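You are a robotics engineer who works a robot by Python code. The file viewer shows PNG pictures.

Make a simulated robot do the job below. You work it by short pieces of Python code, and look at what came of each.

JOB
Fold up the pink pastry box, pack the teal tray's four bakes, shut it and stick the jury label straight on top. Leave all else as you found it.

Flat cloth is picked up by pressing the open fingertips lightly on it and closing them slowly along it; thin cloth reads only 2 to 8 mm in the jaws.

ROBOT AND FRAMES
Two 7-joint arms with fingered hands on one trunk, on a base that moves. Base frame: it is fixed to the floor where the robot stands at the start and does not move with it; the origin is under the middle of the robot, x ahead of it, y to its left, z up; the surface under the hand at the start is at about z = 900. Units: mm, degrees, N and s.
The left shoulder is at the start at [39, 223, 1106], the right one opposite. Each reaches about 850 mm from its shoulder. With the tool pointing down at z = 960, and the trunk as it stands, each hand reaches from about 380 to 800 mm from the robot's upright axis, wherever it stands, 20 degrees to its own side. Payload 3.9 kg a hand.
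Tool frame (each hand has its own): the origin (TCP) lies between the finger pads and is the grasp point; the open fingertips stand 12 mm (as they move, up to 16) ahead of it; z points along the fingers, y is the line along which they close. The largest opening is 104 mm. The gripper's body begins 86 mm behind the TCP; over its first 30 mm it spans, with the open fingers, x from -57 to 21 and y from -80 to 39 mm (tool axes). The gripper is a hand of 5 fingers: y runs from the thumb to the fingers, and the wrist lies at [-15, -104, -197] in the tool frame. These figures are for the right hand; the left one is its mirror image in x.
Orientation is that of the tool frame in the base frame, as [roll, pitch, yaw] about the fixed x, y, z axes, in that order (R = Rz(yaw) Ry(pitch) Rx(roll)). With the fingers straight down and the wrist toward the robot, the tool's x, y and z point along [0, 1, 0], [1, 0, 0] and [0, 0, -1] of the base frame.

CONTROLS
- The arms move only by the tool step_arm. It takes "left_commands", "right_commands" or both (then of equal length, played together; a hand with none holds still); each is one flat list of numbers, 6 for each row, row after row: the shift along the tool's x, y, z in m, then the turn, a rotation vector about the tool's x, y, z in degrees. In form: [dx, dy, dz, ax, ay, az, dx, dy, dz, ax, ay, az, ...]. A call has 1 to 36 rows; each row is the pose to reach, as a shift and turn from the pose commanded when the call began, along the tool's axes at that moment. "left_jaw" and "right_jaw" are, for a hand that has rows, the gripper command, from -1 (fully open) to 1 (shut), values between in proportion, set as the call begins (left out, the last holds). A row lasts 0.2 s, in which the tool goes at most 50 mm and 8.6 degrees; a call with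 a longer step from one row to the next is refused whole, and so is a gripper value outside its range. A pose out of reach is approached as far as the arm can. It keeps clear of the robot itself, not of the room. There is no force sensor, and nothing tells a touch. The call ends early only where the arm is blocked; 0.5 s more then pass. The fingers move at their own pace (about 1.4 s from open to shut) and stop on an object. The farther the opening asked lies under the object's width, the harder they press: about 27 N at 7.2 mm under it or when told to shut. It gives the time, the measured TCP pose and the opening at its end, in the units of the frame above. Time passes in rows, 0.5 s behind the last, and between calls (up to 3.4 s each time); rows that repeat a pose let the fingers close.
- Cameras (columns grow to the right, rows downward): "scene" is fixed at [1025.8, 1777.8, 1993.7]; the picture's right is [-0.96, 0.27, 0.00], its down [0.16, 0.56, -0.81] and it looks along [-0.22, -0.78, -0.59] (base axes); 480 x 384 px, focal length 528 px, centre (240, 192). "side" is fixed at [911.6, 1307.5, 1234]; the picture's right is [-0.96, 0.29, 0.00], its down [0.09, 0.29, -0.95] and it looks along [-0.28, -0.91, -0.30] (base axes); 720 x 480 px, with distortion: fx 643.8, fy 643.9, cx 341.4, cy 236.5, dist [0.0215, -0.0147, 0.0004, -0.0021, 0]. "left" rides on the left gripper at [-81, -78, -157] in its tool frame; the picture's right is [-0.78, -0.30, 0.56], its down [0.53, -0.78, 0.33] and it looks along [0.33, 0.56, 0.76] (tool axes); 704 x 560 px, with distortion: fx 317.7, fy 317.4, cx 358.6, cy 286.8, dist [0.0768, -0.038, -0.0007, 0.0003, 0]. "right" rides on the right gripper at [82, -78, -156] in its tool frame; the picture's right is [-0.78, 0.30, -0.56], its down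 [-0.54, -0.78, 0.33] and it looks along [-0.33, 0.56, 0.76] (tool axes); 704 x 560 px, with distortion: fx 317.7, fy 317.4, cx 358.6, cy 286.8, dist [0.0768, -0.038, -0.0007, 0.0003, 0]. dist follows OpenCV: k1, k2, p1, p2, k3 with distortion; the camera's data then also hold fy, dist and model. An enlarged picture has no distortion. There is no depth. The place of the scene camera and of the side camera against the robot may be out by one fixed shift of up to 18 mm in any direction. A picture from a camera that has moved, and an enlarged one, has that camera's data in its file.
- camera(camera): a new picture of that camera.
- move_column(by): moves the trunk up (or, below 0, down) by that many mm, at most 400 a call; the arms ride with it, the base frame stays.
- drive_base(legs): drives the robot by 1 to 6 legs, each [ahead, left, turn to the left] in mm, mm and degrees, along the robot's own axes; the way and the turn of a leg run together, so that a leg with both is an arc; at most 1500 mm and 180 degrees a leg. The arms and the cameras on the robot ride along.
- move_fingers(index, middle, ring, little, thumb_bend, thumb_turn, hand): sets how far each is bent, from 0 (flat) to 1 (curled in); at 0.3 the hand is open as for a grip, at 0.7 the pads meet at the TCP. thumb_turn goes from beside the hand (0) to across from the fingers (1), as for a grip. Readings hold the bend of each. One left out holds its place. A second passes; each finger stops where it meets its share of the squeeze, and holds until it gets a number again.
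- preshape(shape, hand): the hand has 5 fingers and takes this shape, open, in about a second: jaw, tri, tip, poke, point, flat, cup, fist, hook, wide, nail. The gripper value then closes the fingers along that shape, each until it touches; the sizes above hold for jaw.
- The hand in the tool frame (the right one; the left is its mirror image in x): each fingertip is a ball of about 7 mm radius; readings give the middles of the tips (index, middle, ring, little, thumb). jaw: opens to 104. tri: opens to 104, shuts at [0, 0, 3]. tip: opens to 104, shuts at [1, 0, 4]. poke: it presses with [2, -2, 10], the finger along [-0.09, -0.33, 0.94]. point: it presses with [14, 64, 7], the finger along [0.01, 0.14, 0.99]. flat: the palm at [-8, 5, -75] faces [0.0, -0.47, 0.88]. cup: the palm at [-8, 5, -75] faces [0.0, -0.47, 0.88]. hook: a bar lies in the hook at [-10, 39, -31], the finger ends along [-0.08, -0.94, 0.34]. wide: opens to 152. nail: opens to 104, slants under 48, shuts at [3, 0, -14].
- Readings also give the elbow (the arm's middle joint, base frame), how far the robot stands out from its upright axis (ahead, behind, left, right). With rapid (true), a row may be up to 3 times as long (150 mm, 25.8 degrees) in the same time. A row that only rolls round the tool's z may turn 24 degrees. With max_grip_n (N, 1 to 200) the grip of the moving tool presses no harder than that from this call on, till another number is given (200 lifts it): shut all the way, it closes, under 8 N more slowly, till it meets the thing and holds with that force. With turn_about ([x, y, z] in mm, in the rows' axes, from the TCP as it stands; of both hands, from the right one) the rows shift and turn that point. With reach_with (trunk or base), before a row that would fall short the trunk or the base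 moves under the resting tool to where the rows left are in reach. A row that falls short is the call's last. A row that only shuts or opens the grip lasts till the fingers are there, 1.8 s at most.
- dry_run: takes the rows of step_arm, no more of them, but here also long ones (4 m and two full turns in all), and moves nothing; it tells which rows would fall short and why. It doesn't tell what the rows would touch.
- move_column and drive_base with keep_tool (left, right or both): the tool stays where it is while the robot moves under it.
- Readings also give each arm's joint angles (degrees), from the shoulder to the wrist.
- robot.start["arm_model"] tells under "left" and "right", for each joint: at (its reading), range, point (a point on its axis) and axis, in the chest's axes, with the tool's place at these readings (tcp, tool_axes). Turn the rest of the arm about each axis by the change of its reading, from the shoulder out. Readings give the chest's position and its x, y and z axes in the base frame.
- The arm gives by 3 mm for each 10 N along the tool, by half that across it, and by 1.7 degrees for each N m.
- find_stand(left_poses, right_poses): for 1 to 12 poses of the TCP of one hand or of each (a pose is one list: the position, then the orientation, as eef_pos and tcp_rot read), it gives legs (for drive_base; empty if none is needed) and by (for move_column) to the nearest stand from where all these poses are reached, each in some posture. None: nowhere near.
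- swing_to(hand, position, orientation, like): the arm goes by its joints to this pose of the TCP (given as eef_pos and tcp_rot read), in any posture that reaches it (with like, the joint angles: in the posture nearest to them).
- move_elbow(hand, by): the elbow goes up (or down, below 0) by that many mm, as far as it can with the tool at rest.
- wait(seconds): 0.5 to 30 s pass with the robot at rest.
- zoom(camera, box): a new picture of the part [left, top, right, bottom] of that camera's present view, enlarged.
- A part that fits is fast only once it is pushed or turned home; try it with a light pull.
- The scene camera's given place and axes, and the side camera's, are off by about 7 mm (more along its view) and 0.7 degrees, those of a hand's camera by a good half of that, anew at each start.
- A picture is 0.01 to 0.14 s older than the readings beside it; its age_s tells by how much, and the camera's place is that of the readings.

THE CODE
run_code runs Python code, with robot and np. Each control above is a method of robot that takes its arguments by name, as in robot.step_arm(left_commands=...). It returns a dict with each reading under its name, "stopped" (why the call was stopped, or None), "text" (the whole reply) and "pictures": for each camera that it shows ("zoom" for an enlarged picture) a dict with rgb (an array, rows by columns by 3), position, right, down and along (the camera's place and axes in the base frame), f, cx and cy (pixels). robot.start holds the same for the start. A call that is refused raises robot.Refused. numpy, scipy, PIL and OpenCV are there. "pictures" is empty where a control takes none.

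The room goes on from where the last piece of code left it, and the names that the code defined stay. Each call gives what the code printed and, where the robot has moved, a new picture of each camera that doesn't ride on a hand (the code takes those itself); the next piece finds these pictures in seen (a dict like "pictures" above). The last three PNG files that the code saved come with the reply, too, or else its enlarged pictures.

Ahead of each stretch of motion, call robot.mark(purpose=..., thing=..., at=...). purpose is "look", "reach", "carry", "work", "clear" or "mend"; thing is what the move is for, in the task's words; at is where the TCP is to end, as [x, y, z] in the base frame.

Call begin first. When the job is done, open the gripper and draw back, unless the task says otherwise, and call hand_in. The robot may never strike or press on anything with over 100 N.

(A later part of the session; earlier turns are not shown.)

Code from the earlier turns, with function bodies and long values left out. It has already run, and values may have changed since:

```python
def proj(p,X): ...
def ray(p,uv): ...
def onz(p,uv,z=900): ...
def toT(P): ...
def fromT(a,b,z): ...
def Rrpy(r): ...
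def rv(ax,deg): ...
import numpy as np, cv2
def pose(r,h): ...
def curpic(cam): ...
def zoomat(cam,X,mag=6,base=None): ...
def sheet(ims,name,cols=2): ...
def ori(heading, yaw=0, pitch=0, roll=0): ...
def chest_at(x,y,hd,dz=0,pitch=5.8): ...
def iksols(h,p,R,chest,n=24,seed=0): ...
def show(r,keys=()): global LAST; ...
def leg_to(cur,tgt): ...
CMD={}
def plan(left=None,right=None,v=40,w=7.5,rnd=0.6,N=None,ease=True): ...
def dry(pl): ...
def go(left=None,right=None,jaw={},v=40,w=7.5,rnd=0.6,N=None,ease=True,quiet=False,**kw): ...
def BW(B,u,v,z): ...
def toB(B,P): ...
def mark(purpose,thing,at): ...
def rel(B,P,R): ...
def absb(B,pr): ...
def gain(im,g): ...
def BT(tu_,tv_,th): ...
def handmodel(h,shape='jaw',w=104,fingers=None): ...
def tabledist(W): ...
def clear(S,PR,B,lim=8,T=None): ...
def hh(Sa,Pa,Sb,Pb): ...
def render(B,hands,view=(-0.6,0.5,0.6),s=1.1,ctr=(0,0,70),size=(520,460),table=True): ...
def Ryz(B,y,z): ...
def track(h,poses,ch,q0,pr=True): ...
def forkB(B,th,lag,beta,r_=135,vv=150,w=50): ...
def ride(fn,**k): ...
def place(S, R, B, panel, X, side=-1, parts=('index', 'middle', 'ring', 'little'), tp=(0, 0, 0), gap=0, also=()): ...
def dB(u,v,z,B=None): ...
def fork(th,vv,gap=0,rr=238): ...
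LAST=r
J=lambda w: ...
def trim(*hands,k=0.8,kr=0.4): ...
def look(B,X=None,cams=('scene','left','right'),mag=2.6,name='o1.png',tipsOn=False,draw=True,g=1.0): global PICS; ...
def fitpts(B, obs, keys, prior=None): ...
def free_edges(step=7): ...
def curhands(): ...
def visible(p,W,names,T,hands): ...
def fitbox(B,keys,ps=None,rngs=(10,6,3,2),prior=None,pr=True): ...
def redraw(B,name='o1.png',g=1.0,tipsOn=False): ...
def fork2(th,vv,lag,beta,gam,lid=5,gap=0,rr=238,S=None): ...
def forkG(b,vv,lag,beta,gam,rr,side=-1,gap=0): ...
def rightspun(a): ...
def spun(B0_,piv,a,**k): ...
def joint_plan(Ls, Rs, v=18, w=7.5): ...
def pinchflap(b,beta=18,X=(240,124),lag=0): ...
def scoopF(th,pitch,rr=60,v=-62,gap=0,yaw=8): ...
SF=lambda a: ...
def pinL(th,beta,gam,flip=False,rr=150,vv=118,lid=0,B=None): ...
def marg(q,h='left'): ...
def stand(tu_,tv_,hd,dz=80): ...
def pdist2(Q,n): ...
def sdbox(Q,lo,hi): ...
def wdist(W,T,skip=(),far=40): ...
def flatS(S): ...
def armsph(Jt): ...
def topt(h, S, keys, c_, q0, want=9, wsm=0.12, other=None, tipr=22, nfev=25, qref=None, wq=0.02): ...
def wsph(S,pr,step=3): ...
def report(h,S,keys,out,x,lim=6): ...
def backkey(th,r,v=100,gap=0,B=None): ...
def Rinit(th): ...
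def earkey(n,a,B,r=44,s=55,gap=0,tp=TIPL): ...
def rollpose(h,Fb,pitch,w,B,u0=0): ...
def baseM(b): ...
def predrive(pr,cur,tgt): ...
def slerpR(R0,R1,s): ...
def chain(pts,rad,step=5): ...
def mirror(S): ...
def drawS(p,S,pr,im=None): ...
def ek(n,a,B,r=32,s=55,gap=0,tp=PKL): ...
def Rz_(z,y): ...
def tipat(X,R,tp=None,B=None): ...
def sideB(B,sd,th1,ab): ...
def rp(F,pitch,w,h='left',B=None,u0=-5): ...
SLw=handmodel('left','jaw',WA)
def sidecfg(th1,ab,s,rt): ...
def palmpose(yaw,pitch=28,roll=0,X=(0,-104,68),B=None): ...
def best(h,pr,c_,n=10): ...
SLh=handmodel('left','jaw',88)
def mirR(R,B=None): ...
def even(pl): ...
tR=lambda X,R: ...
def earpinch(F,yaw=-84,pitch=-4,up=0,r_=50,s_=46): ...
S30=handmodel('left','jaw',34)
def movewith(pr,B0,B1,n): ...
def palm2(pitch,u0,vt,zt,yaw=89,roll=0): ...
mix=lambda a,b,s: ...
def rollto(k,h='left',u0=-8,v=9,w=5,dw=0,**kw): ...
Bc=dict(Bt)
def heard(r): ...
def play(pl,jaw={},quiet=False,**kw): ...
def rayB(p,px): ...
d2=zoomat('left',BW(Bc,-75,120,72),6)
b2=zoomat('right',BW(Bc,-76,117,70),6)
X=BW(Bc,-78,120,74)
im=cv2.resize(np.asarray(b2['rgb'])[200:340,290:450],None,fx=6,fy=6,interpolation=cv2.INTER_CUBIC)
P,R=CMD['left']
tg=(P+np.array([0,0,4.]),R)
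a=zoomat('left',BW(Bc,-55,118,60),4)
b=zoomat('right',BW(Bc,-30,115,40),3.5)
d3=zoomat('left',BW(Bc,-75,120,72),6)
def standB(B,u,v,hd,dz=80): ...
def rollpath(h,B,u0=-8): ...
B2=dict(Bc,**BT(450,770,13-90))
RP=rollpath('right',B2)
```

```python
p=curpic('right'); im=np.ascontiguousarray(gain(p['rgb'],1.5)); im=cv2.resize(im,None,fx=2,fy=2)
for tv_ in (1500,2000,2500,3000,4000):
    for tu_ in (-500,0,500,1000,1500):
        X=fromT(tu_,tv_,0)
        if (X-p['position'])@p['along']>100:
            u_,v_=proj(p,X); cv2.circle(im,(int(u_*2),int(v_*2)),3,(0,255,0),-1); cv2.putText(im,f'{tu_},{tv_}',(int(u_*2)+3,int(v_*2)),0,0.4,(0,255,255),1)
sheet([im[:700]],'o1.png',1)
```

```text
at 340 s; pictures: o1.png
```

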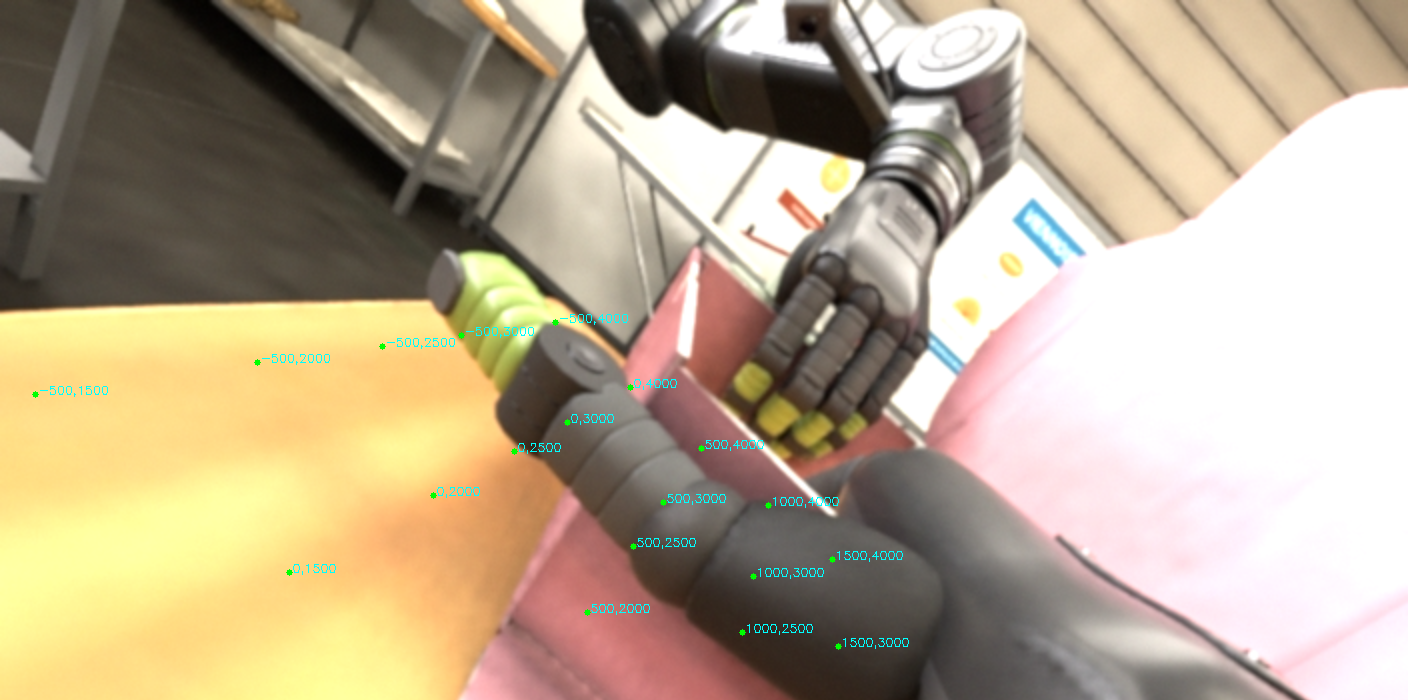

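```python
P,R=CMD['right']; print('right cmd',toB(Bc,P),'meas',toB(Bc,pose(LAST,'right')[0]))
Rr=ori(Bc['th'],90,32)
up1=(P+dB(0,-4,70),R); up2=(BW(Bc,-15,-125,118),Rr)
PL,RL=CMD['left']; lp=(PL+dB(0,0,4),RL)
pl=even(plan(left=[lp],right=[up1,up2],v=26))
d_=dry(pl); print('every row' in d_['text'])
mark('clear','pink pastry box: lift the right hand out',up2[0])
r=robot.move_fingers(thumb_bend=0.2,hand='right'); show(r)
play(pl,jaw={'left':1})
look(Bc,cams=('scene','left','right'),draw=True)
```

```text
right cmd [-14.9 -97.   -9. ] meas [-14.3 -97.9  -2.1]
DRY every row is in reach
left fingertips at the last pose, as now bent (base frame): [[226.0, 913.0, 926.0], [241.0, 919.0, 926.0], [257.0, 926.0, 930.0], [270.0, 930.0, 942.0], [214.0, 956.0, 925.0]]
right fingertips at the last pose, as now bent (base frame): [[304.0, 741.0, 1035.0], [322.0, 748.0, 1036.0], [335.0, 752.0, 1038.0], [353.0, 755.0, 1049.0], [245.0, 651.0, 1082.0]]
True
t 341.5 stopped: None | base [-209.5, 710.3, 15.7] chest [-231.5, 703.6, 1190.7]
left T [426.9 862.  925.1] rot [178.2, 0.0, 23.5] w 30.5 jaw q [60, 37, -56, 92, 89, -72, -38] elbT [ 189. 1159. 1058.]
right T [469.7 649.  895.1] rot [151.2, 0.5, -156.3] w 138.5 fingers q [82, 36, -107, 61, -12, 65, 73] elbT [ 264.  354. 1140.]
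t 343.5 stopped: None | base [-209.4, 710.3, 15.7] chest [-229.0, 702.2, 1190.6]
left T [427.6 860.7 928.9] rot [178.2, 0.0, 23.4] w 5.1 jaw q [60, 37, -56, 93, 89, -72, -38] elbT [ 187. 1159. 1059.]
right T [ 475.   621.5 1019.2] rot [148.1, -0.3, -156.5] w 138.1 fingers q [94, 42, -107, 66, -10, 71, 83] elbT [ 249.  324. 1195.]
>> left joints allow a turn about the tool's z of: [140.0, -190.0]
>> right joints allow a turn about the tool's z of: [70.0, -280.0]
left rows 7 meas-cmd T [ 1.1 -0.9 -1.1] ang 0.21
right rows 7 meas-cmd T [ 0.1 -0.2  1.2] ang 0.32
at 343 s; pictures: scene, side, o1.png
```

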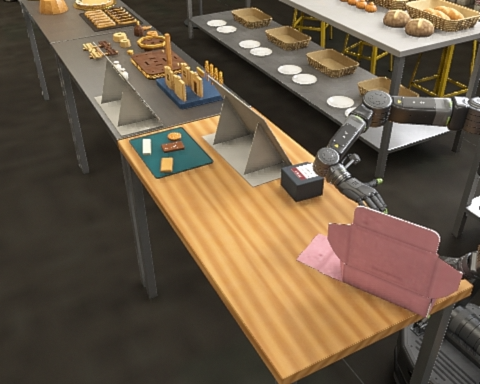

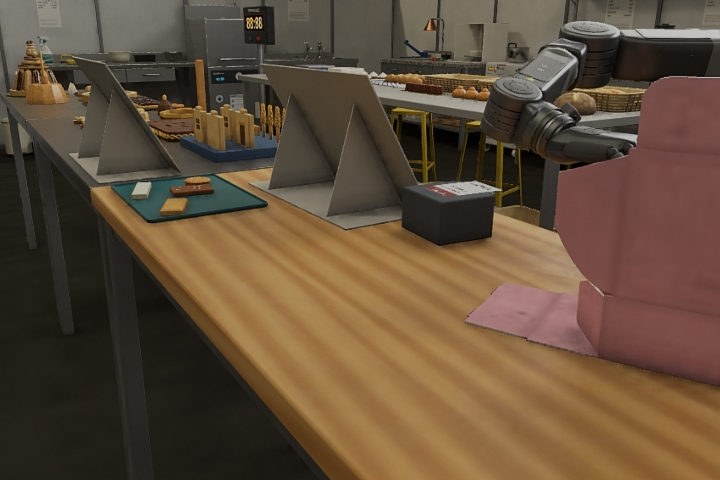

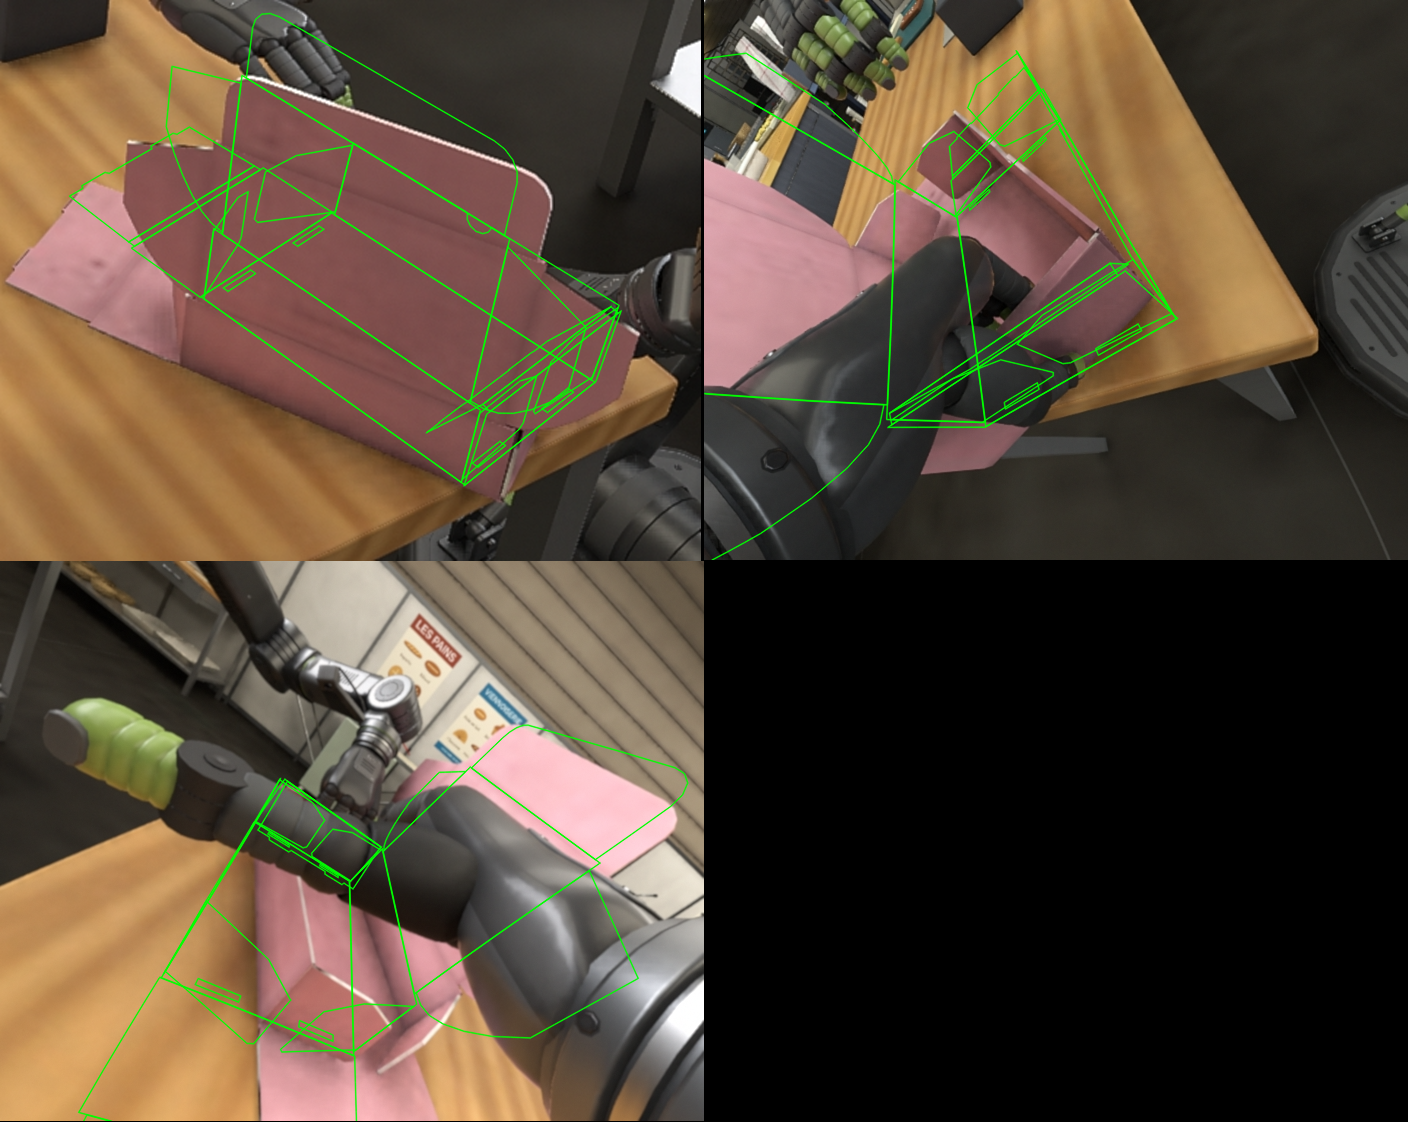

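```python
print(LAST['left_fingertips'],LAST['left_bend'])
Bg=spun(Bc,BW(Bc,-17,121,0),17,B=83,F=83,FeR=70,BeR=70,TL=90,IL=90,OL=90)
look(Bg,cams=('scene','side','left','right'),draw=False)
Bg=fitbox(Bg,['x','y','th','B','F','lid'],rngs=(25,15,8,4))
Bg=fitbox(Bg,['x','y','th','B','F','lid','FeR','BeR','OL'],rngs=(8,4,2))
look(Bg,cams=('scene','side','left','right'),draw=True)
a=zoomat('left',BW(Bg,-35,118,50),3)
sheet([np.ascontiguousarray(gain(a['rgb'],1.2))],'o2.png',1)
```

```text
[[-0.6, 9.8, 3.4], [11.6, 6.4, 2.7], [27.3, 3.0, -1.0], [41.9, 6.6, -11.7], [-1.3, -8.4, 1.7]] [0.68, 0.7, 0.71, 0.71, 0.68, 1.0]
{'x': 317.1, 'y': 854.2, 'th': 40.8, 'B': 86.5, 'F': 85.4, 'lid': 1.3} T [501.1 760.9] med 0.53 {'B': 4, 'lid': 6, 'tuck': 72, 'OL': 24, 'lfL': 44, 'OR': 37, 'IR': 72, 'lfR': 65, 'BeR': 21, 'F': 27, 'FeL': 1, 'FeR': 31, 'base': 6}
{'x': 316.9, 'y': 854.2, 'th': 40.8, 'B': 86.6, 'F': 85.5, 'lid': 1.0, 'FeR': 69.2, 'BeR': 62.5, 'OL': 87.8} T [500.9 761. ] med 0.44 {'lid': 5, 'tuck': 60, 'lfL': 44, 'BeR': 58, 'OR': 37, 'IR': 72, 'lfR': 65, 'base': 8, 'B': 1, 'F': 27, 'FeL': 1, 'OL': 18, 'FeR': 28}
at 343 s; pictures: o1.png, o2.png
```

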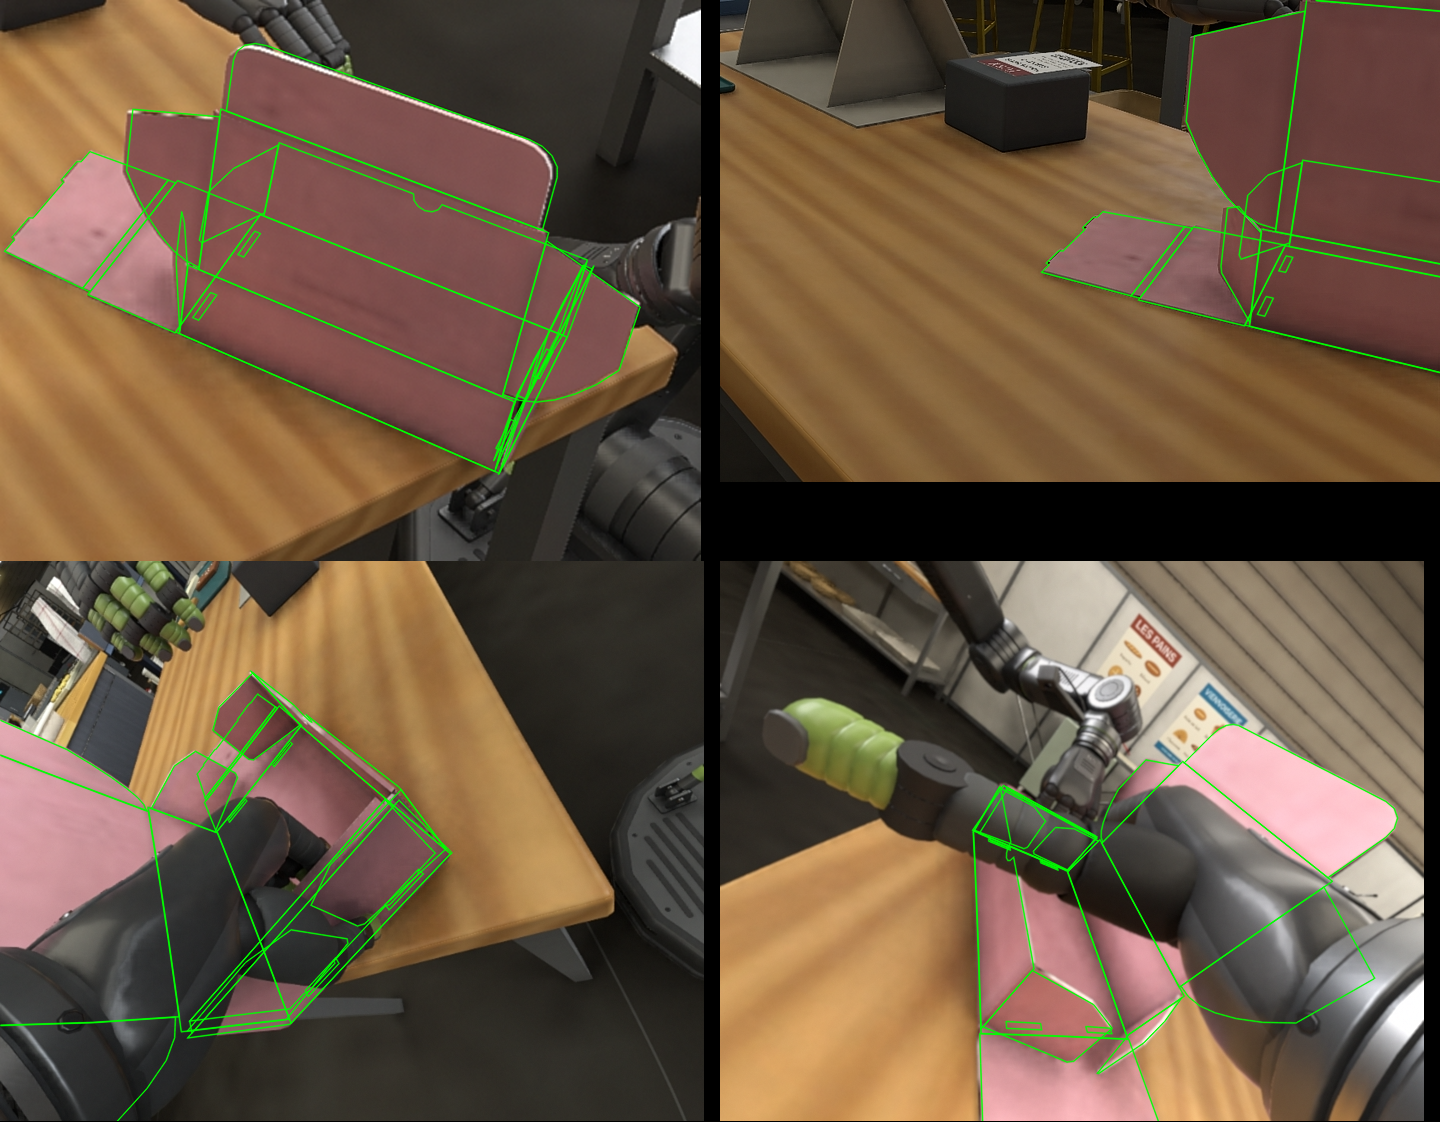

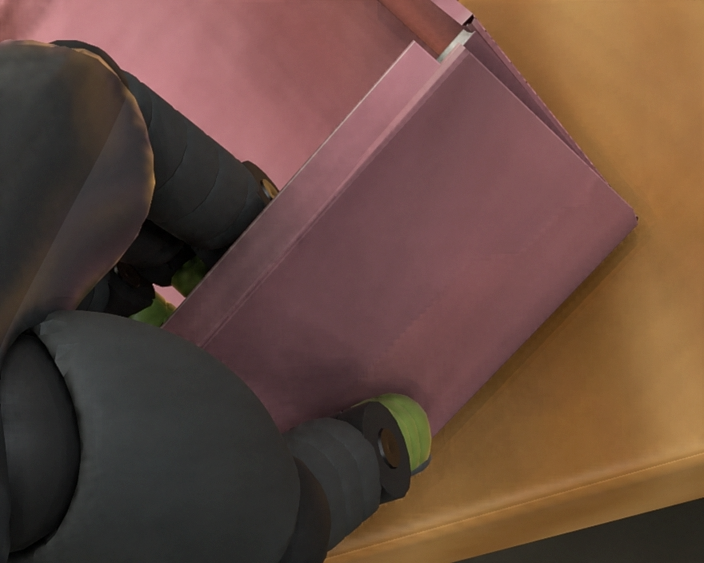

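```python
Bc=Bg
relL=rel(Bc,*pose(LAST,'left')); print(relL[0])
B2=dict(Bc,**BT(450,770,13-90))
c=BW(B2,-495,-95,0); tgt=[c[0],c[1],B2['th']+6]; cur=LAST['robot x, y, heading']
leg=leg_to(cur,tgt); print(tgt,toT(c),leg)
c_=standB(B2,-495,-95,6)
print('left at end',best('left',absb(B2,relL),c_))
RP=rollpath('right',B2)
print(track('right',[p_ for p_,_ in RP],c_,[53,50,-86,40,8,98,51]))
```

```text
[-18.5 122.3  28.9]
[np.float64(61.338289253769275), np.float64(1312.4357562453947), -71] [ 355. 1265.  900.] [-43.660936635957704, 726.3554600940301, -86.7]
left at end [(31, [80, 40, -76, 76, 116, -84, -81]), (24, [108, 37, -123, 76, -31, 66, 83])]
[54, 49, -87, 44, 7, 95, 51] err 0.0 margin 20 elb [ -80. 1008. 1032.] wr [-101.  774.  840.]
[52, 46, -86, 50, 8, 87, 48] err 0.0 margin 28 elb [ -65. 1003. 1019.] wr [-38. 774. 822.]
[57, 54, -85, 66, 8, 79, 53] err 0.0 margin 36 elb [-100. 1014. 1055.] wr [-33. 774. 883.]
[60, 58, -85, 76, 8, 73, 56] err 0.0 margin 42 elb [-116. 1021. 1078.] wr [-20. 774. 930.]
[60, 57, -82, 81, 13, 68, 55] err 0.0 margin 47 elb [-109. 1014. 1073.] wr [ 24. 774. 943.]
[62, 55, -82, 86, 13, 61, 56] err 0.0 margin 54 elb [-102. 1004. 1075.] wr [ 62. 774. 964.]
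[64, 53, -82, 89, 12, 55, 57] err 0.0 margin 55 elb [ -95.  995. 1077.] wr [ 88. 774. 978.]
[69, 52, -85, 91, 8, 48, 61] err 0.0 margin 53 elb [ -88.  984. 1087.] wr [111. 774. 997.]
[81, 52, -95, 96, -3, 38, 74] err 0.0 margin 48 elb [ -89.  969. 1128.] wr [ 127.  774. 1044.]
[97, 48, -109, 99, -15, 31, 91] err 0.0 margin 38 elb [ -72.  948. 1183.] wr [ 157.  774. 1088.]
[112, 39, -125, 99, -24, 28, 107] err 0.0 margin 22 elb [ -31.  926. 1249.] wr [ 197.  774. 1120.]
[121, 28, -136, 98, -27, 28, 118] err 0.0 margin 11 elb [  23.  916. 1300.] wr [ 234.  774. 1137.]
[124, 23, -140, 98, -28, 29, 122] err 0.0 margin 7 elb [  48.  915. 1319.] wr [ 249.  774. 1142.]
[120, 30, -136, 99, -28, 27, 116] err 0.0 margin 11 elb [  10.  918. 1290.] wr [ 219.  774. 1124.]
[(array([ 53.7,  49.1, -86.5,  44.2,   6.9,  94.7,  50.7]), np.float64(8.252784663167444e-05), array([[ -73.2, 1224.7, 1185.9],
       [-139. , 1202.1, 1185.7],
       [-193.4, 1132.8, 1142.4],
       [-304.5,  964. , 1032.2],
       [-307.5,  886.3,  971.2],
       [-272.5,  731.6,  840.4],
       [-219.3,  743.8,  847.1]])), (array([ 52.4,  45.6, -86.1,  49.8,   7.9,  87.1,  48.4]), np.float64(5.4712401447220234e-05), array([[ -73.2, 1224.7, 1185.9],
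       [-139. , 1202.1, 1185.7],
       [-188.9, 1132. , 1138.3],
       [-288.6,  962.5, 1018.9],
       [-276.6,  888.3,  954.7],
       [-211.1,  745.7,  821.8],
       [-158.2,  757.9,  830.4]])), (array([ 56.7,  54.1, -85.4,  65.7,   8.2,  78.9,  52.5]), np.float64(6.030021152409309e-05), array([[ -73.2, 1224.7, 1185.9],
       [-139. , 1202.1, 1185.7],
       [-199.5, 1133.9, 1149.2],
       [-325.4,  965.9, 1055. ],
       [-299.3,  889.6,  997.8],
       [-206.2,  746.8,  882.8],
       [-153.3,  759. ,  891.4]])), (array([ 60.4,  58.4, -84.7,  75.5,   8.3,  72.6,  56.2]), np.float64(1.746202616478802e-05), array([[ -73.2, 1224.7, 1185.9],
       [-139. , 1202.1, 1185.7],
       [-204.4, 1135.2, 1155.8],
       [-342.4,  968.4, 1077.8],
       [-306.1,  891.2, 1027.8],
       [-193.6,  749.7,  929.8],
       [-140.6,  761.9,  938.4]])), (array([ 60.4,  56.5, -82.3,  81.2,  12.6,  68.2,  55.4]), np.float64(9.40572186066024e-06), array([[ -73.2, 1224.7, 1185.9],
       [-139. , 1202.1, 1185.7],
       [-202. , 1133.6, 1154.2],
       [-333.9,  963.2, 1073.4],
       [-285.6,  889.8, 1028.2],
       [-151. ,  759.6,  943.3],
       [ -99.2,  771.5,  957.6]])), (array([ 62.4,  54.8, -81.9,  86.1,  12.9,  61.1,  56.1]), np.float64(7.7242761150395e-06), array([[ -73.2, 1224.7, 1185.9],
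       [-139. , 1202.1, 1185.7],
       [-199.4, 1131.2, 1154.4],
       [-324.9,  955.5, 1074.9],
       [-266.5,  886.2, 1035.5],
       [-114. ,  768.1,  964.3],
       [ -62.2,  780. ,  978.6]])), (array([ 64.3,  53.2, -82.4,  88.7,  11.8,  55.4,  57.2]), np.float64(1.787734573391693e-05), array([[ -73.2, 1224.7, 1185.9],
       [-139. , 1202.1, 1185.7],
       [-196.8, 1128.9, 1154.8],
       [-315.9,  948.2, 1076.7],
       [-251.4,  882.4, 1040.9],
       [ -88.5,  774. ,  977.8],
       [ -36.3,  786. ,  990.1]])), (array([ 68.5,  51.9, -85.4,  91.4,   7.7,  48. ,  61. ]), np.float64(6.383517321498016e-05), array([[ -73.2, 1224.7, 1185.9],
       [-139. , 1202.1, 1185.7],
       [-194.4, 1125.9, 1157.8],
       [-307.5,  938.4, 1087. ],
       [-237.6,  876.7, 1054.3],
       [ -65.8,  779.3,  997. ],
       [ -12.6,  791.5, 1003.6]])), (array([ 80.9,  52.3, -94.9,  96.1,  -2.9,  38.4,  74. ]), np.float64(0.00013222377048176625), array([[ -73.2, 1224.7, 1185.9],
       [-138.9, 1202.1, 1185.7],
       [-193.4, 1121.8, 1170.1],
       [-304.4,  924.6, 1128. ],
       [-229.3,  867.5, 1098.7],
       [ -49.9,  782.9, 1044.2],
       [   3.3,  795.2, 1037.6]])), (array([  96.8,   48.5, -109.2,   99. ,  -14.8,   31.4,   90.8]), np.float64(0.00011911738661096624), array([[ -73.2, 1224.7, 1185.9],
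       [-138.9, 1202.1, 1185.7],
       [-187.3, 1116.5, 1186.8],
       [-283.8,  907.6, 1182.8],
       [-204.7,  857.1, 1151.8],
       [ -21.4,  789.5, 1087.5],
       [  28.3,  800.9, 1067. ]])), (array([ 112.2,   39. , -125.3,   99.5,  -23.6,   27.7,  107. ]), np.float64(5.3558179017614e-05), array([[ -73.2, 1224.7, 1185.9],
       [-138.9, 1202. , 1185.7],
       [-173.5, 1112.7, 1207.3],
       [-238.2,  895.8, 1249.2],
       [-159.1,  851.5, 1209.8],
       [  17.9,  798.6, 1119.6],
       [  60.1,  808.3, 1085.7]])), (array([ 121.4,   28. , -136.3,   98.3,  -27.2,   27.7,  117.9]), np.float64(0.0001089621891220059), array([[ -73.2, 1224.7, 1185.9],
       [-138.9, 1202. , 1185.7],
       [-157.1, 1113.1, 1223.2],
       [-184.2,  897.9, 1300.3],
       [-108.8,  855.8, 1252.2],
       [  54.3,  807. , 1136.8],
       [  87.5,  814.6, 1093.7]])), (array([ 124.3,   23.1, -140.3,   97.5,  -28.1,   28.7,  121.8]), np.float64(5.4489930735327e-05), array([[ -73.2, 1224.7, 1185.9],
       [-138.9, 1202. , 1185.7],
       [-149.6, 1114.4, 1228.9],
       [-159.6,  902.7, 1318.5],
       [ -86.6,  860.4, 1267.1],
       [  68.8,  810.3, 1142.1],
       [  97.4,  816.9, 1095.6]])), (array([ 119.7,   30.5, -136.3,   98.8,  -27.7,   27.4,  115.6]), np.float64(0.00014162149370870245), array([[ -73.2, 1224.7, 1185.9],
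       [-138.9, 1202. , 1185.7],
       [-160.9, 1112.7, 1220.1],
       [-197.1,  896.3, 1289.8],
       [-122.9,  853.5, 1240.5],
       [  39.2,  803.5, 1124.4],
       [  73. ,  811.3, 1081.7]]))]
at 343 s; pictures: none, as the robot has not moved
```

```python
SRs={w_:handmodel('right','jaw',w_) for w_ in (64,52,38,25,9)}
def SRw(w_): return SRs[min(SRs,key=lambda k:abs(k-w_))]
Bh=dict(B2,FeR=90,BeR=90,OR=90,TR=45,IR=45)
for nm,S,z0 in (('w88',SLh,7),('w64',SLw,7),('w30',S30,7)):
  for yaw,pit,u0,v0 in ((-90,0,-15,35),(-90,0,-15,45),(-60,0,-10,35),(-30,0,-5,30),(0,0,-3,20),(0,0,-3,35),(-90,0,-15,20)):
    pr=(BW(B2,u0,v0,z0+4),ori(B2['th'],yaw,pit))
    dd=[hh(S,pr,SRw(w_),p_) for p_,w_ in RP[4:]]
    cl={k:v_ for k,v_ in clear(S,pr,Bh,14).items()} if isinstance(clear(S,pr,Bh,14),dict) else clear(S,pr,Bh,14)
    print(nm,yaw,v0,'hh',np.round([x if np.isscalar(x) else x[0] for x in dd]).astype(int).tolist(),cl)
```

```text
w88 -90 35 hh [153, 126, 103, 75, 57, 38, 30, 30, 33, 47] {'index/base': -4.6, 'middle/base': -4.3, 'ring/base': -2.5, 'thumb/base': -3.8, 'index/table': -1.6, 'middle/table': -1.3, 'ring/table': 0.5, 'thumb/table': -0.8}
w88 -90 45 hh [163, 135, 112, 84, 66, 48, 39, 39, 42, 56] {'index/base': -4.6, 'middle/base': -4.3, 'ring/base': -2.5, 'thumb/base': -3.8, 'thumb/FeL': 12.3, 'thumb/IL': 11.1, 'index/table': -1.6, 'middle/table': -1.3, 'ring/table': 0.5, 'thumb/table': -0.8}
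w88 -60 35 hh [167, 137, 111, 83, 66, 52, 46, 48, 53, 67] {'index/base': -4.6, 'middle/base': -4.3, 'ring/base': -2.5, 'thumb/base': -3.8, 'index/table': -1.6, 'middle/table': -1.3, 'ring/table': 0.5, 'thumb/table': -0.8}
w88 -30 30 hh [177, 141, 114, 86, 70, 58, 57, 58, 62, 78] {'index/base': -4.6, 'middle/base': -4.3, 'ring/base': -2.5, 'thumb/base': -3.8, 'little/B': 11.1, 'index/table': -1.6, 'middle/table': -1.3, 'ring/table': 0.5, 'thumb/table': -0.8}
w88 0 20 hh [122, 84, 65, 58, 57, 49, 42, 45, 48, 56] {'index/base': -4.6, 'middle/base': -4.3, 'ring/base': -2.5, 'thumb/base': -3.8, 'index/table': -1.6, 'middle/table': -1.3, 'ring/table': 0.5, 'thumb/table': -0.8}
w88 0 35 hh [133, 94, 73, 64, 64, 58, 49, 50, 54, 62] {'index/base': -4.6, 'middle/base': -4.3, 'ring/base': -2.5, 'thumb/base': -3.8, 'index/table': -1.6, 'middle/table': -1.3, 'ring/table': 0.5, 'thumb/table': -0.8}
w88 -90 20 hh [139, 112, 89, 61, 43, 25, 15, 15, 19, 32] {'index/base': -4.6, 'middle/base': -4.3, 'ring/base': -2.5, 'thumb/base': -3.8, 'middle/IR': 11.7, 'index/table': -1.6, 'middle/table': -1.3, 'ring/table': 0.5, 'thumb/table': -0.8}
w64 -90 35 hh [160, 129, 104, 76, 58, 42, 36, 36, 39, 53] {'index/base': -6.6, 'middle/base': -5.5, 'ring/base': -5.1, 'little/base': 11.5, 'thumb/base': -5.5, 'index/table': -3.6, 'middle/table': -2.5, 'ring/table': -2.1, 'thumb/table': -2.5}
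w64 -90 45 hh [169, 139, 114, 85, 68, 52, 45, 46, 48, 63] {'index/base': -6.6, 'middle/base': -5.5, 'ring/base': -5.1, 'little/base': 11.5, 'thumb/base': -5.5, 'index/table': -3.6, 'middle/table': -2.5, 'ring/table': -2.1, 'thumb/table': -2.5}
w64 -60 35 hh [172, 137, 111, 83, 66, 54, 50, 50, 56, 71] {'index/base': -6.6, 'middle/base': -5.5, 'ring/base': -5.1, 'little/base': 11.5, 'thumb/base': -5.5, 'index/table': -3.6, 'middle/table': -2.5, 'ring/table': -2.1, 'thumb/table': -2.5}
w64 -30 30 hh [177, 141, 114, 86, 70, 59, 57, 59, 62, 78] {'index/base': -6.6, 'middle/base': -5.5, 'ring/base': -5.1, 'little/base': 11.5, 'thumb/base': -5.5, 'index/table': -3.6, 'middle/table': -2.5, 'ring/table': -2.1, 'thumb/table': -2.5}
w64 0 20 hh [122, 84, 65, 58, 57, 49, 42, 45, 48, 56] {'index/base': -6.6, 'middle/base': -5.5, 'ring/base': -5.1, 'little/base': 11.5, 'thumb/base': -5.5, 'index/table': -3.6, 'middle/table': -2.5, 'ring/table': -2.1, 'thumb/table': -2.5}
w64 0 35 hh [133, 94, 73, 64, 64, 58, 49, 50, 54, 62] {'index/base': -6.6, 'middle/base': -5.5, 'ring/base': -5.1, 'little/base': 11.5, 'thumb/base': -5.5, 'index/table': -3.6, 'middle/table': -2.5, 'ring/table': -2.1, 'thumb/table': -2.5}
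w64 -90 20 hh [145, 115, 90, 62, 44, 28, 21, 22, 25, 39] {'index/base': -6.6, 'middle/base': -5.5, 'ring/base': -5.1, 'little/base': 11.5, 'thumb/base': -5.5, 'index/table': -3.6, 'middle/table': -2.5, 'ring/table': -2.1, 'thumb/table': -2.5}
w30 -90 35 hh [165, 130, 104, 76, 59, 46, 41, 40, 46, 60] {'index/base': -6.7, 'middle/base': -4.6, 'ring/base': -5.9, 'little/base': 8.2, 'thumb/base': -5.5, 'index/table': -3.7, 'middle/table': -1.6, 'ring/table': -2.9, 'little/table': 11.2, 'thumb/table': -2.5}
w30 -90 45 hh [175, 140, 114, 85, 69, 55, 50, 50, 55, 70] {'index/base': -6.7, 'middle/base': -4.6, 'ring/base': -5.9, 'little/base': 8.2, 'thumb/base': -5.5, 'index/table': -3.7, 'middle/table': -1.6, 'ring/table': -2.9, 'little/table': 11.2, 'thumb/table': -2.5}
w30 -60 35 hh [173, 137, 111, 83, 66, 54, 51, 51, 56, 72] {'index/base': -6.7, 'middle/base': -4.6, 'ring/base': -5.9, 'little/base': 8.2, 'thumb/base': -5.5, 'index/table': -3.7, 'middle/table': -1.6, 'ring/table': -2.9, 'little/table': 11.2, 'thumb/table': -2.5}
w30 -30 30 hh [177, 141, 114, 86, 70, 59, 57, 59, 62, 78] {'index/base': -6.7, 'middle/base': -4.6, 'ring/base': -5.9, 'little/base': 8.2, 'thumb/base': -5.5, 'index/table': -3.7, 'middle/table': -1.6, 'ring/table': -2.9, 'little/table': 11.2, 'thumb/table': -2.5}
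w30 0 20 hh [122, 84, 65, 58, 57, 49, 42, 45, 48, 56] {'index/base': -6.7, 'middle/base': -4.6, 'ring/base': -5.9, 'little/base': 8.2, 'thumb/base': -5.5, 'index/table': -3.7, 'middle/table': -1.6, 'ring/table': -2.9, 'little/table': 11.2, 'thumb/table': -2.5}
w30 0 35 hh [133, 94, 73, 64, 64, 58, 49, 50, 54, 62] {'index/base': -6.7, 'middle/base': -4.6, 'ring/base': -5.9, 'little/base': 8.2, 'thumb/base': -5.5, 'index/table': -3.7, 'middle/table': -1.6, 'ring/table': -2.9, 'little/table': 11.2, 'thumb/table': -2.5}
w30 -90 20 hh [150, 115, 90, 62, 44, 31, 26, 26, 31, 46] {'index/base': -6.7, 'middle/base': -4.6, 'ring/base': -5.9, 'little/base': 8.2, 'thumb/base': -5.5, 'index/table': -3.7, 'middle/table': -1.6, 'ring/table': -2.9, 'little/table': 11.2, 'thumb/table': -2.5}
at 343 s; pictures: none, as the robot has not moved
```

```python
c=BW(B2,-490,-60,0); tgt=[c[0],c[1],B2['th']+4]; cur=LAST['robot x, y, heading']
leg=leg_to(cur,tgt); print(toT(c),leg)
c_=standB(B2,-490,-60,4)
print('left at end',best('left',absb(B2,relL),c_))
for i in (0,1,4,9,12): print(i,best('right',RP[i][0],c_))
(p0,R0),(p1,R1)=baseM(cur),baseM(tgt); PL=pose(LAST,'left')[0]; PLend=p1+R1@R0.T@(PL-p0)
mark('carry','pink pastry box: turn it so its right side panel overhangs the table edge',PLend)
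oldL=pose(LAST,'left')
r=ride(robot.drive_base,legs=[leg])
def Bfrom(h,rl,B):
    P,R=pose(LAST,h); D=R@rl[1].T; th=np.degrees(np.arctan2(D[1,0]-D[0,1],D[0,0]+D[1,1])); c=P-rv([0,0,1],th)@np.array(rl[0]); return dict(B,x=c[0],y=c[1],th=th)
Bc=Bfrom('left',relL,Bc); print(toT([Bc['x'],Bc['y'],0]),Bc['th']-13)
look(Bc,cams=('scene','left','right'),draw=True)
```

```text
[ 390. 1260.  900.] [-23.954175138277247, 750.4737832947596, -88.7]
left at end [(33, [77, 40, -71, 82, 112, -82, -74]), (25, [108, 38, -122, 82, -33, 62, 89])]
0 [(7, [38, 36, -21, 34, 135, -108, -111]), (7, [62, 45, -110, 34, -157, -104, -133])]
1 [(14, [33, 31, -16, 43, 132, -101, -109]), (7, [72, 38, -140, 43, 46, 101, 35])]
4 [(15, [27, 14, 15, 78, 114, -100, -74]), (15, [28, 13, 16, 78, 113, -100, -74])]
9 [(46, [46, 38, -36, 98, -73, 65, 126]), (40, [41, 30, -23, 98, 98, -75, -51])]
12 [(25, [92, 40, -93, 99, -77, 57, 147]), (11, [49, 17, -27, 99, 64, -104, -38])]
t 347.9 stopped: None | base [90.2, 1327.1, -70.9] chest [80.8, 1345.4, 1191.5]
left T [534.4 805.  928.7] rot [178.3, 0.1, -63.7] w 3.6 jaw q [61, 37, -56, 92, 89, -73, -38] elbT [ 819. 1062. 1061.]
right T [ 297.7  747.1 1018.1] rot [148.1, -0.3, 116.6] w 138.1 fingers q [94, 42, -107, 66, -10, 71, 83] elbT [ -11.  955. 1196.]
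>> cut short: leg 1
[438.6 726.7   0. ] -59.34680902750275
at 348 s; pictures: scene, side, o1.png
```

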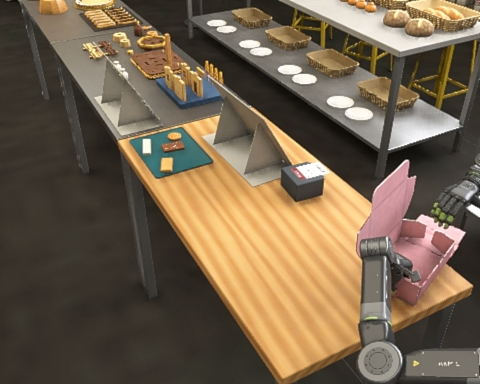

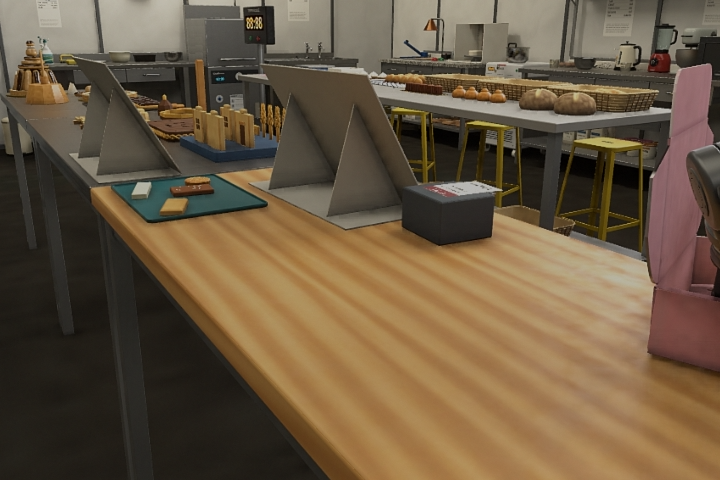

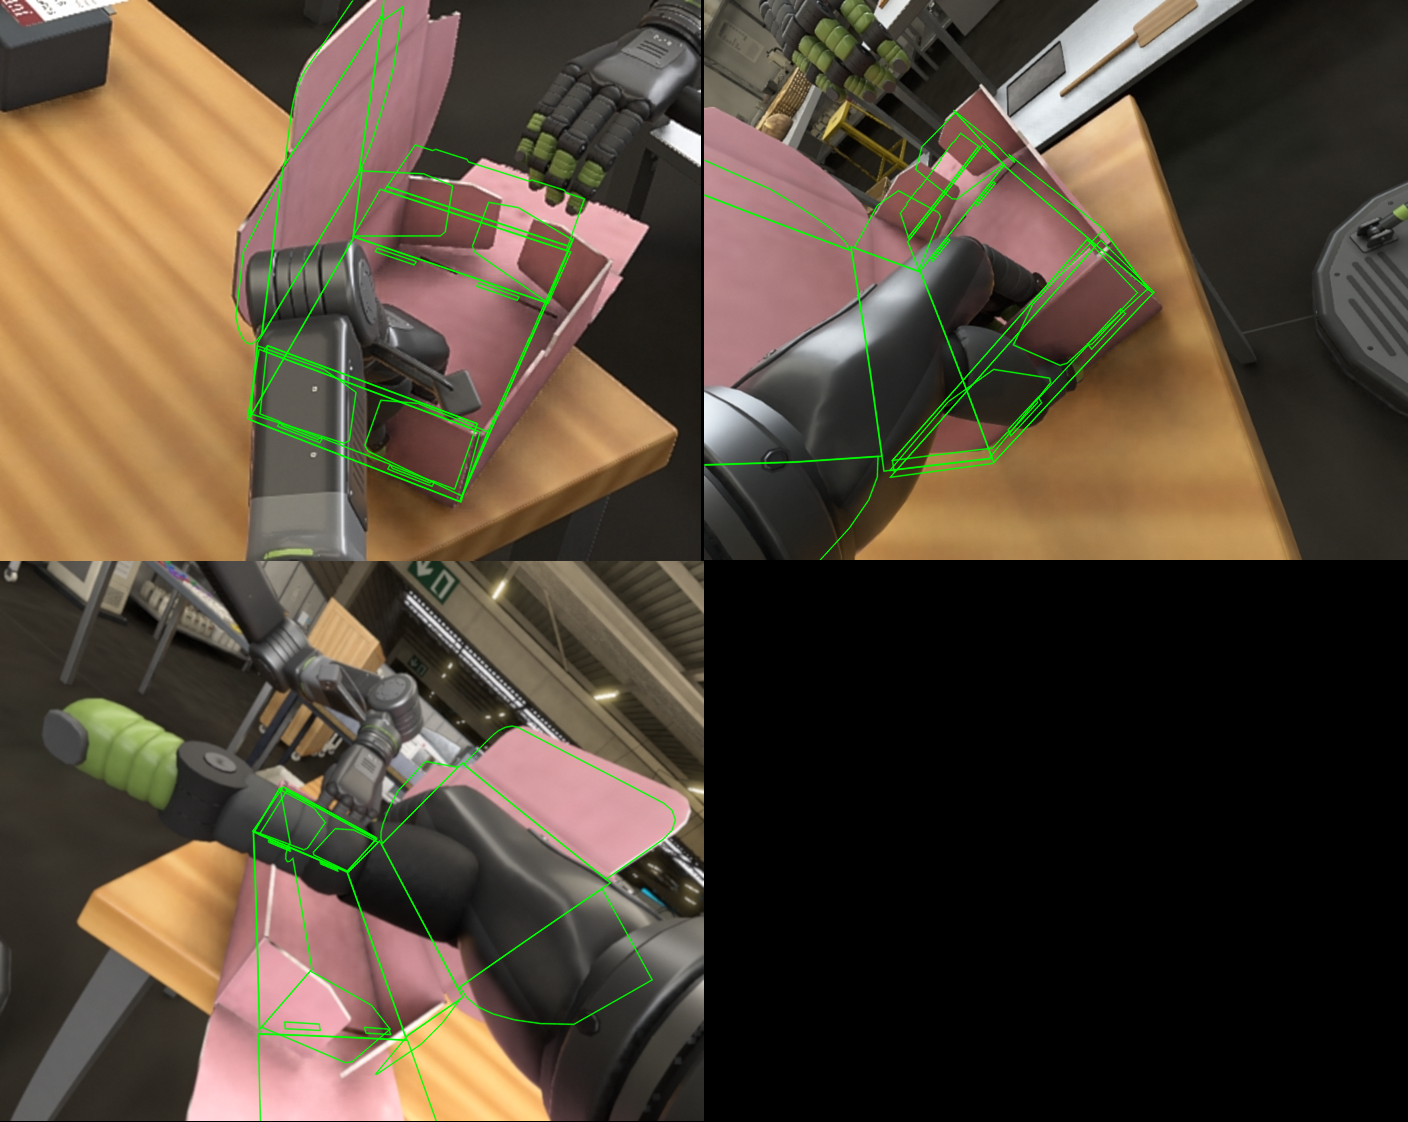

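```python
print(LAST['text']); print([k for k in LAST if not k.startswith(('left_','right_'))])
Bg=spun(Bc,pose(LAST,'left')[0]*[1,1,0]+[0,0,900],-11)
look(Bg,cams=('scene','side','left','right'),draw=False)
Bg=fitbox(Bg,['x','y','th','B','F'],rngs=(20,12,6,4))
Bg=fitbox(Bg,['x','y','th','B','F','lid','FeR','BeR','OL','OR'],rngs=(8,4,2))
look(Bg,cams=('scene','left','right'),draw=True); print(Bg['th']-13)
```

```text
t: 347.9
left_eef_pos: [339.6, 904.6, 928.7]
left_tcp_rot: [178.3, 0.1, -63.7]
left_width: 3.6
left_shape: jaw
left_bend: [0.68, 0.7, 0.71, 0.71, 0.67, 1.0]
left_fingertips: [[-8.6, 8.8, 4.1], [12.0, 6.8, 3.8], [27.2, 5.6, -1.5], [41.9, 5.1, -11.7], [1.2, -10.3, 2.3]]
left_joint angles: [60.7, 37.1, -56.0, 92.3, 89.4, -72.8, -38.5]
left_elbow: [558.8, 1218.5, 1061.4]
right_eef_pos: [122.0, 794.9, 1018.1]
right_tcp_rot: [148.1, -0.3, 116.6]
right_width: 138.1
right_shape: fingers
right_bend: [0.47, 0.47, 0.47, 0.47, 0.23, 0.02]
right_fingertips: [[6.1, 37.3, 4.1], [-11.8, 37.2, 4.1], [-27.3, 36.9, -0.2], [-45.3, 39.4, -12.1], [107.3, -35.3, -84.4]]
right_joint angles: [94.3, 42.0, -106.7, 66.4, -10.3, 71.1, 83.3]
right_elbow: [-225.6, 928.2, 1196.1]
trunk travel left (down, up): [-305.0, 86.0]
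robot x, y, heading: [90.2, 1327.1, -70.9]
stands out: [600.0, 363.0, 487.0, 500.0]
chest position: [80.8, 1345.4, 1191.5]
chest axes: [[0.3242, -0.9455, -0.0302], [0.9459, 0.3244, 0.0009], [0.0089, -0.0289, 0.9995]]
cut short: leg 1
['stopped', 'text', 't', 'trunk travel left (down, up)', 'robot x, y, heading', 'stands out', 'chest position', 'chest axes', 'cut short', 'pictures']
{'x': 251.1, 'y': 818.3, 'th': -54.6, 'B': 85.9, 'F': 86.9} T [428.7 740.8] med 0.93 {'F': 38, 'B': 4, 'lid': 5, 'tuck': 50, 'OL': 36, 'lfL': 45, 'FeR': 57, 'BeR': 52, 'OR': 24, 'IR': 30, 'lfR': 40, 'base': 20, 'BeL': 2, 'FeL': 6, 'IL': 1}
{'x': 251.4, 'y': 819.0, 'th': -54.5, 'B': 88.2, 'F': 87.3, 'lid': -2.9, 'FeR': 67.9, 'BeR': 58.2, 'OL': 86.2, 'OR': 0.2} T [429.2 741.4] med 0.68 {'F': 38, 'B': 1, 'lid': 6, 'tuck': 27, 'OL': 35, 'lfL': 50, 'FeR': 50, 'BeR': 52, 'OR': 24, 'IR': 30, 'lfR': 41, 'base': 22, 'BeL': 1, 'FeL': 7, 'IL': 1}
-67.47585993219138
at 348 s; pictures: o1.png
```

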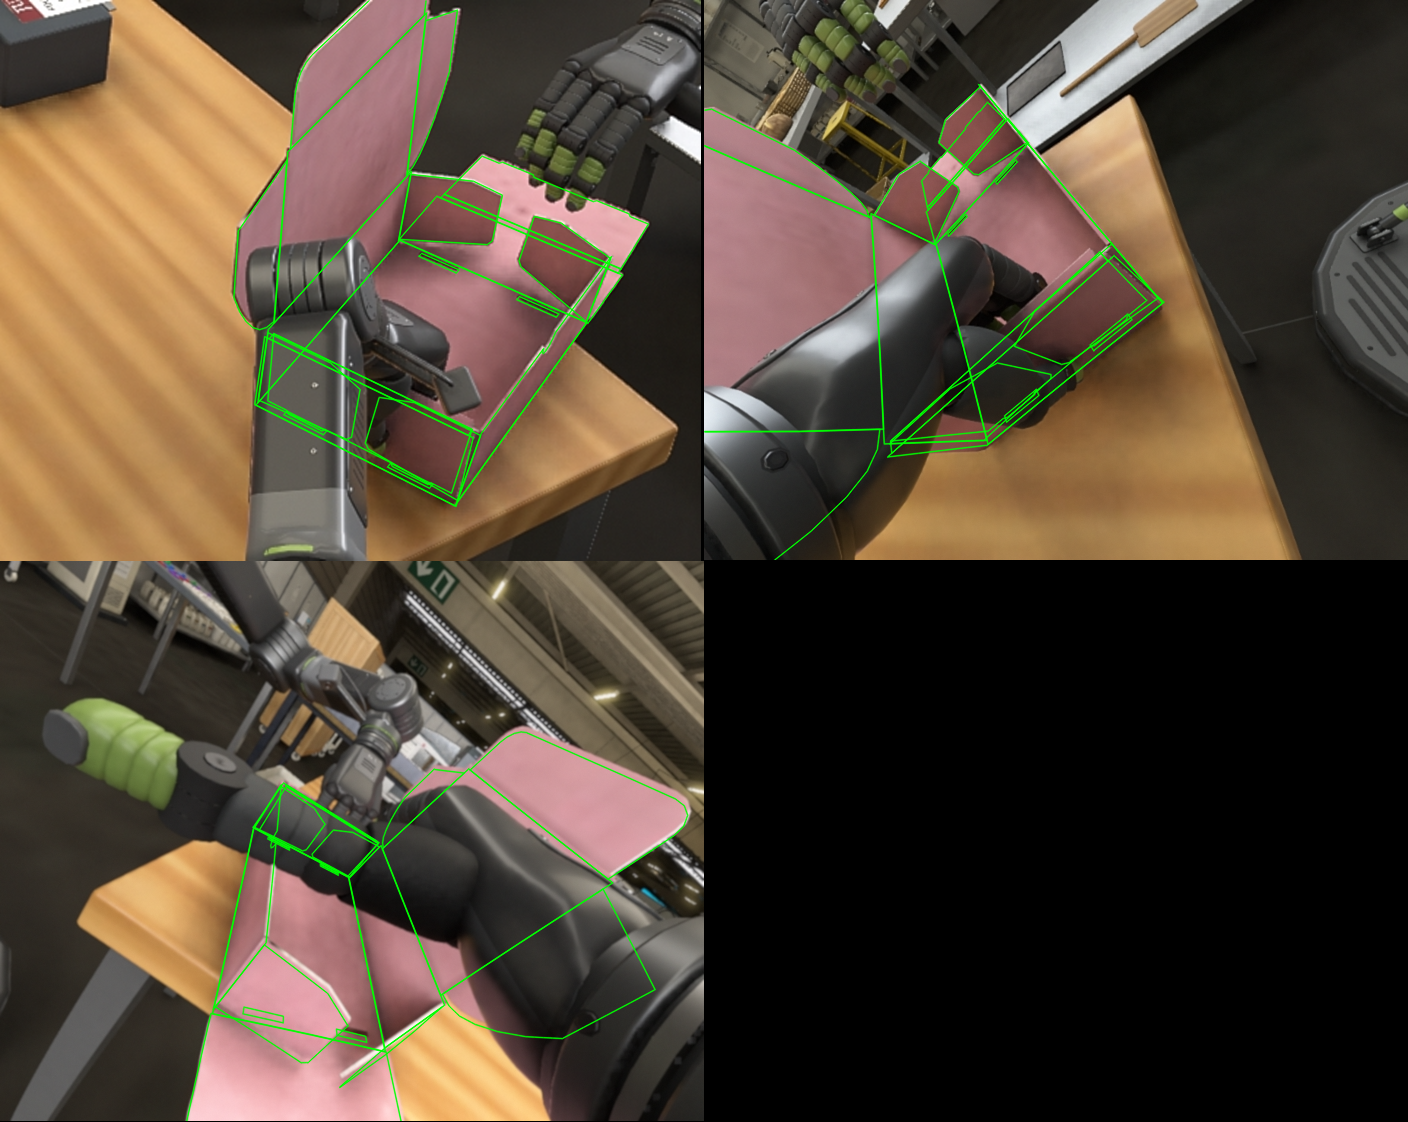

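```python
print(toT(np.array(p['position'])))
for nm,px in (('rail L',(292,52)),('rail R',(462,222)),('green top',(380,140)),('green ledge',(360,125)),('wall foot',(240,110)),('wall foot2',(300,172)),('brace end',(325,155))):
    o=ray(p,px); dv=np.array(o[1] if isinstance(o,tuple) else o); dv=dv/np.linalg.norm(dv)
    print(nm,'elev %.1f'%np.degrees(np.arcsin(dv[2])),'az T %.1f'%(np.degrees(np.arctan2(dv[1],dv[0]))-13), toT(onz(p,px,0)).round() if dv[2]<0 else '')
# right camera at t=343 rebuilt from its pose
P_,R_=fromT(475,621.5,1019.2),Rrpy([148.1,-0.3,-156.5]); P0_,R0_=np.array([312.7,737.7,897.9]),Rrpy([150.6,0.4,-156.8]); D=R_@R0_.T
p2=dict(p); p2['position']=P_+D@(np.array(p['position'])-P0_)
for k in ('right','down','along'): p2[k]=D@np.array(p[k])
print(toT(p2['position']))
for nm,px in (('green top',(352,163)),('green left',(300,212))):
    o=ray(p2,px); dv=np.array(o[1] if isinstance(o,tuple) else o); dv=dv/np.linalg.norm(dv)
    print(nm,'elev %.1f'%np.degrees(np.arcsin(dv[2])),'az T %.1f'%(np.degrees(np.arctan2(dv[1],dv[0]))-13))
far=list(fromT(800,-150,960))+[180,0,-77]
print(robot.find_stand(left_poses=[far])['text'])
```

```text
[417.7 492.  998.3]
rail L elev -2.0 az T 110.5 [-9529. 27044.     0.]
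rail R elev -3.1 az T 74.5 [ 5370. 18369.     0.]
green top elev -2.5 az T 93.6 [ -978. 22926.     0.]
green ledge elev -2.9 az T 97.4 [-2080. 19707.     0.]
wall foot elev -12.6 az T 112.8 [-1306.  4595.     0.]
wall foot2 elev -14.6 az T 100.9 [-310. 4265.    0.]
brace end elev -9.9 az T 99.2 [-493. 6133.    0.]
[ 424.8  460.8 1114.2]
green top elev -5.6 az T 95.3
green left elev -17.4 az T 97.7
legs: [[1200.0, 600.0, 0.0], [0.0, 0.0, -15.0]]
by: 0.0
at 348 s; pictures: scene, side
```

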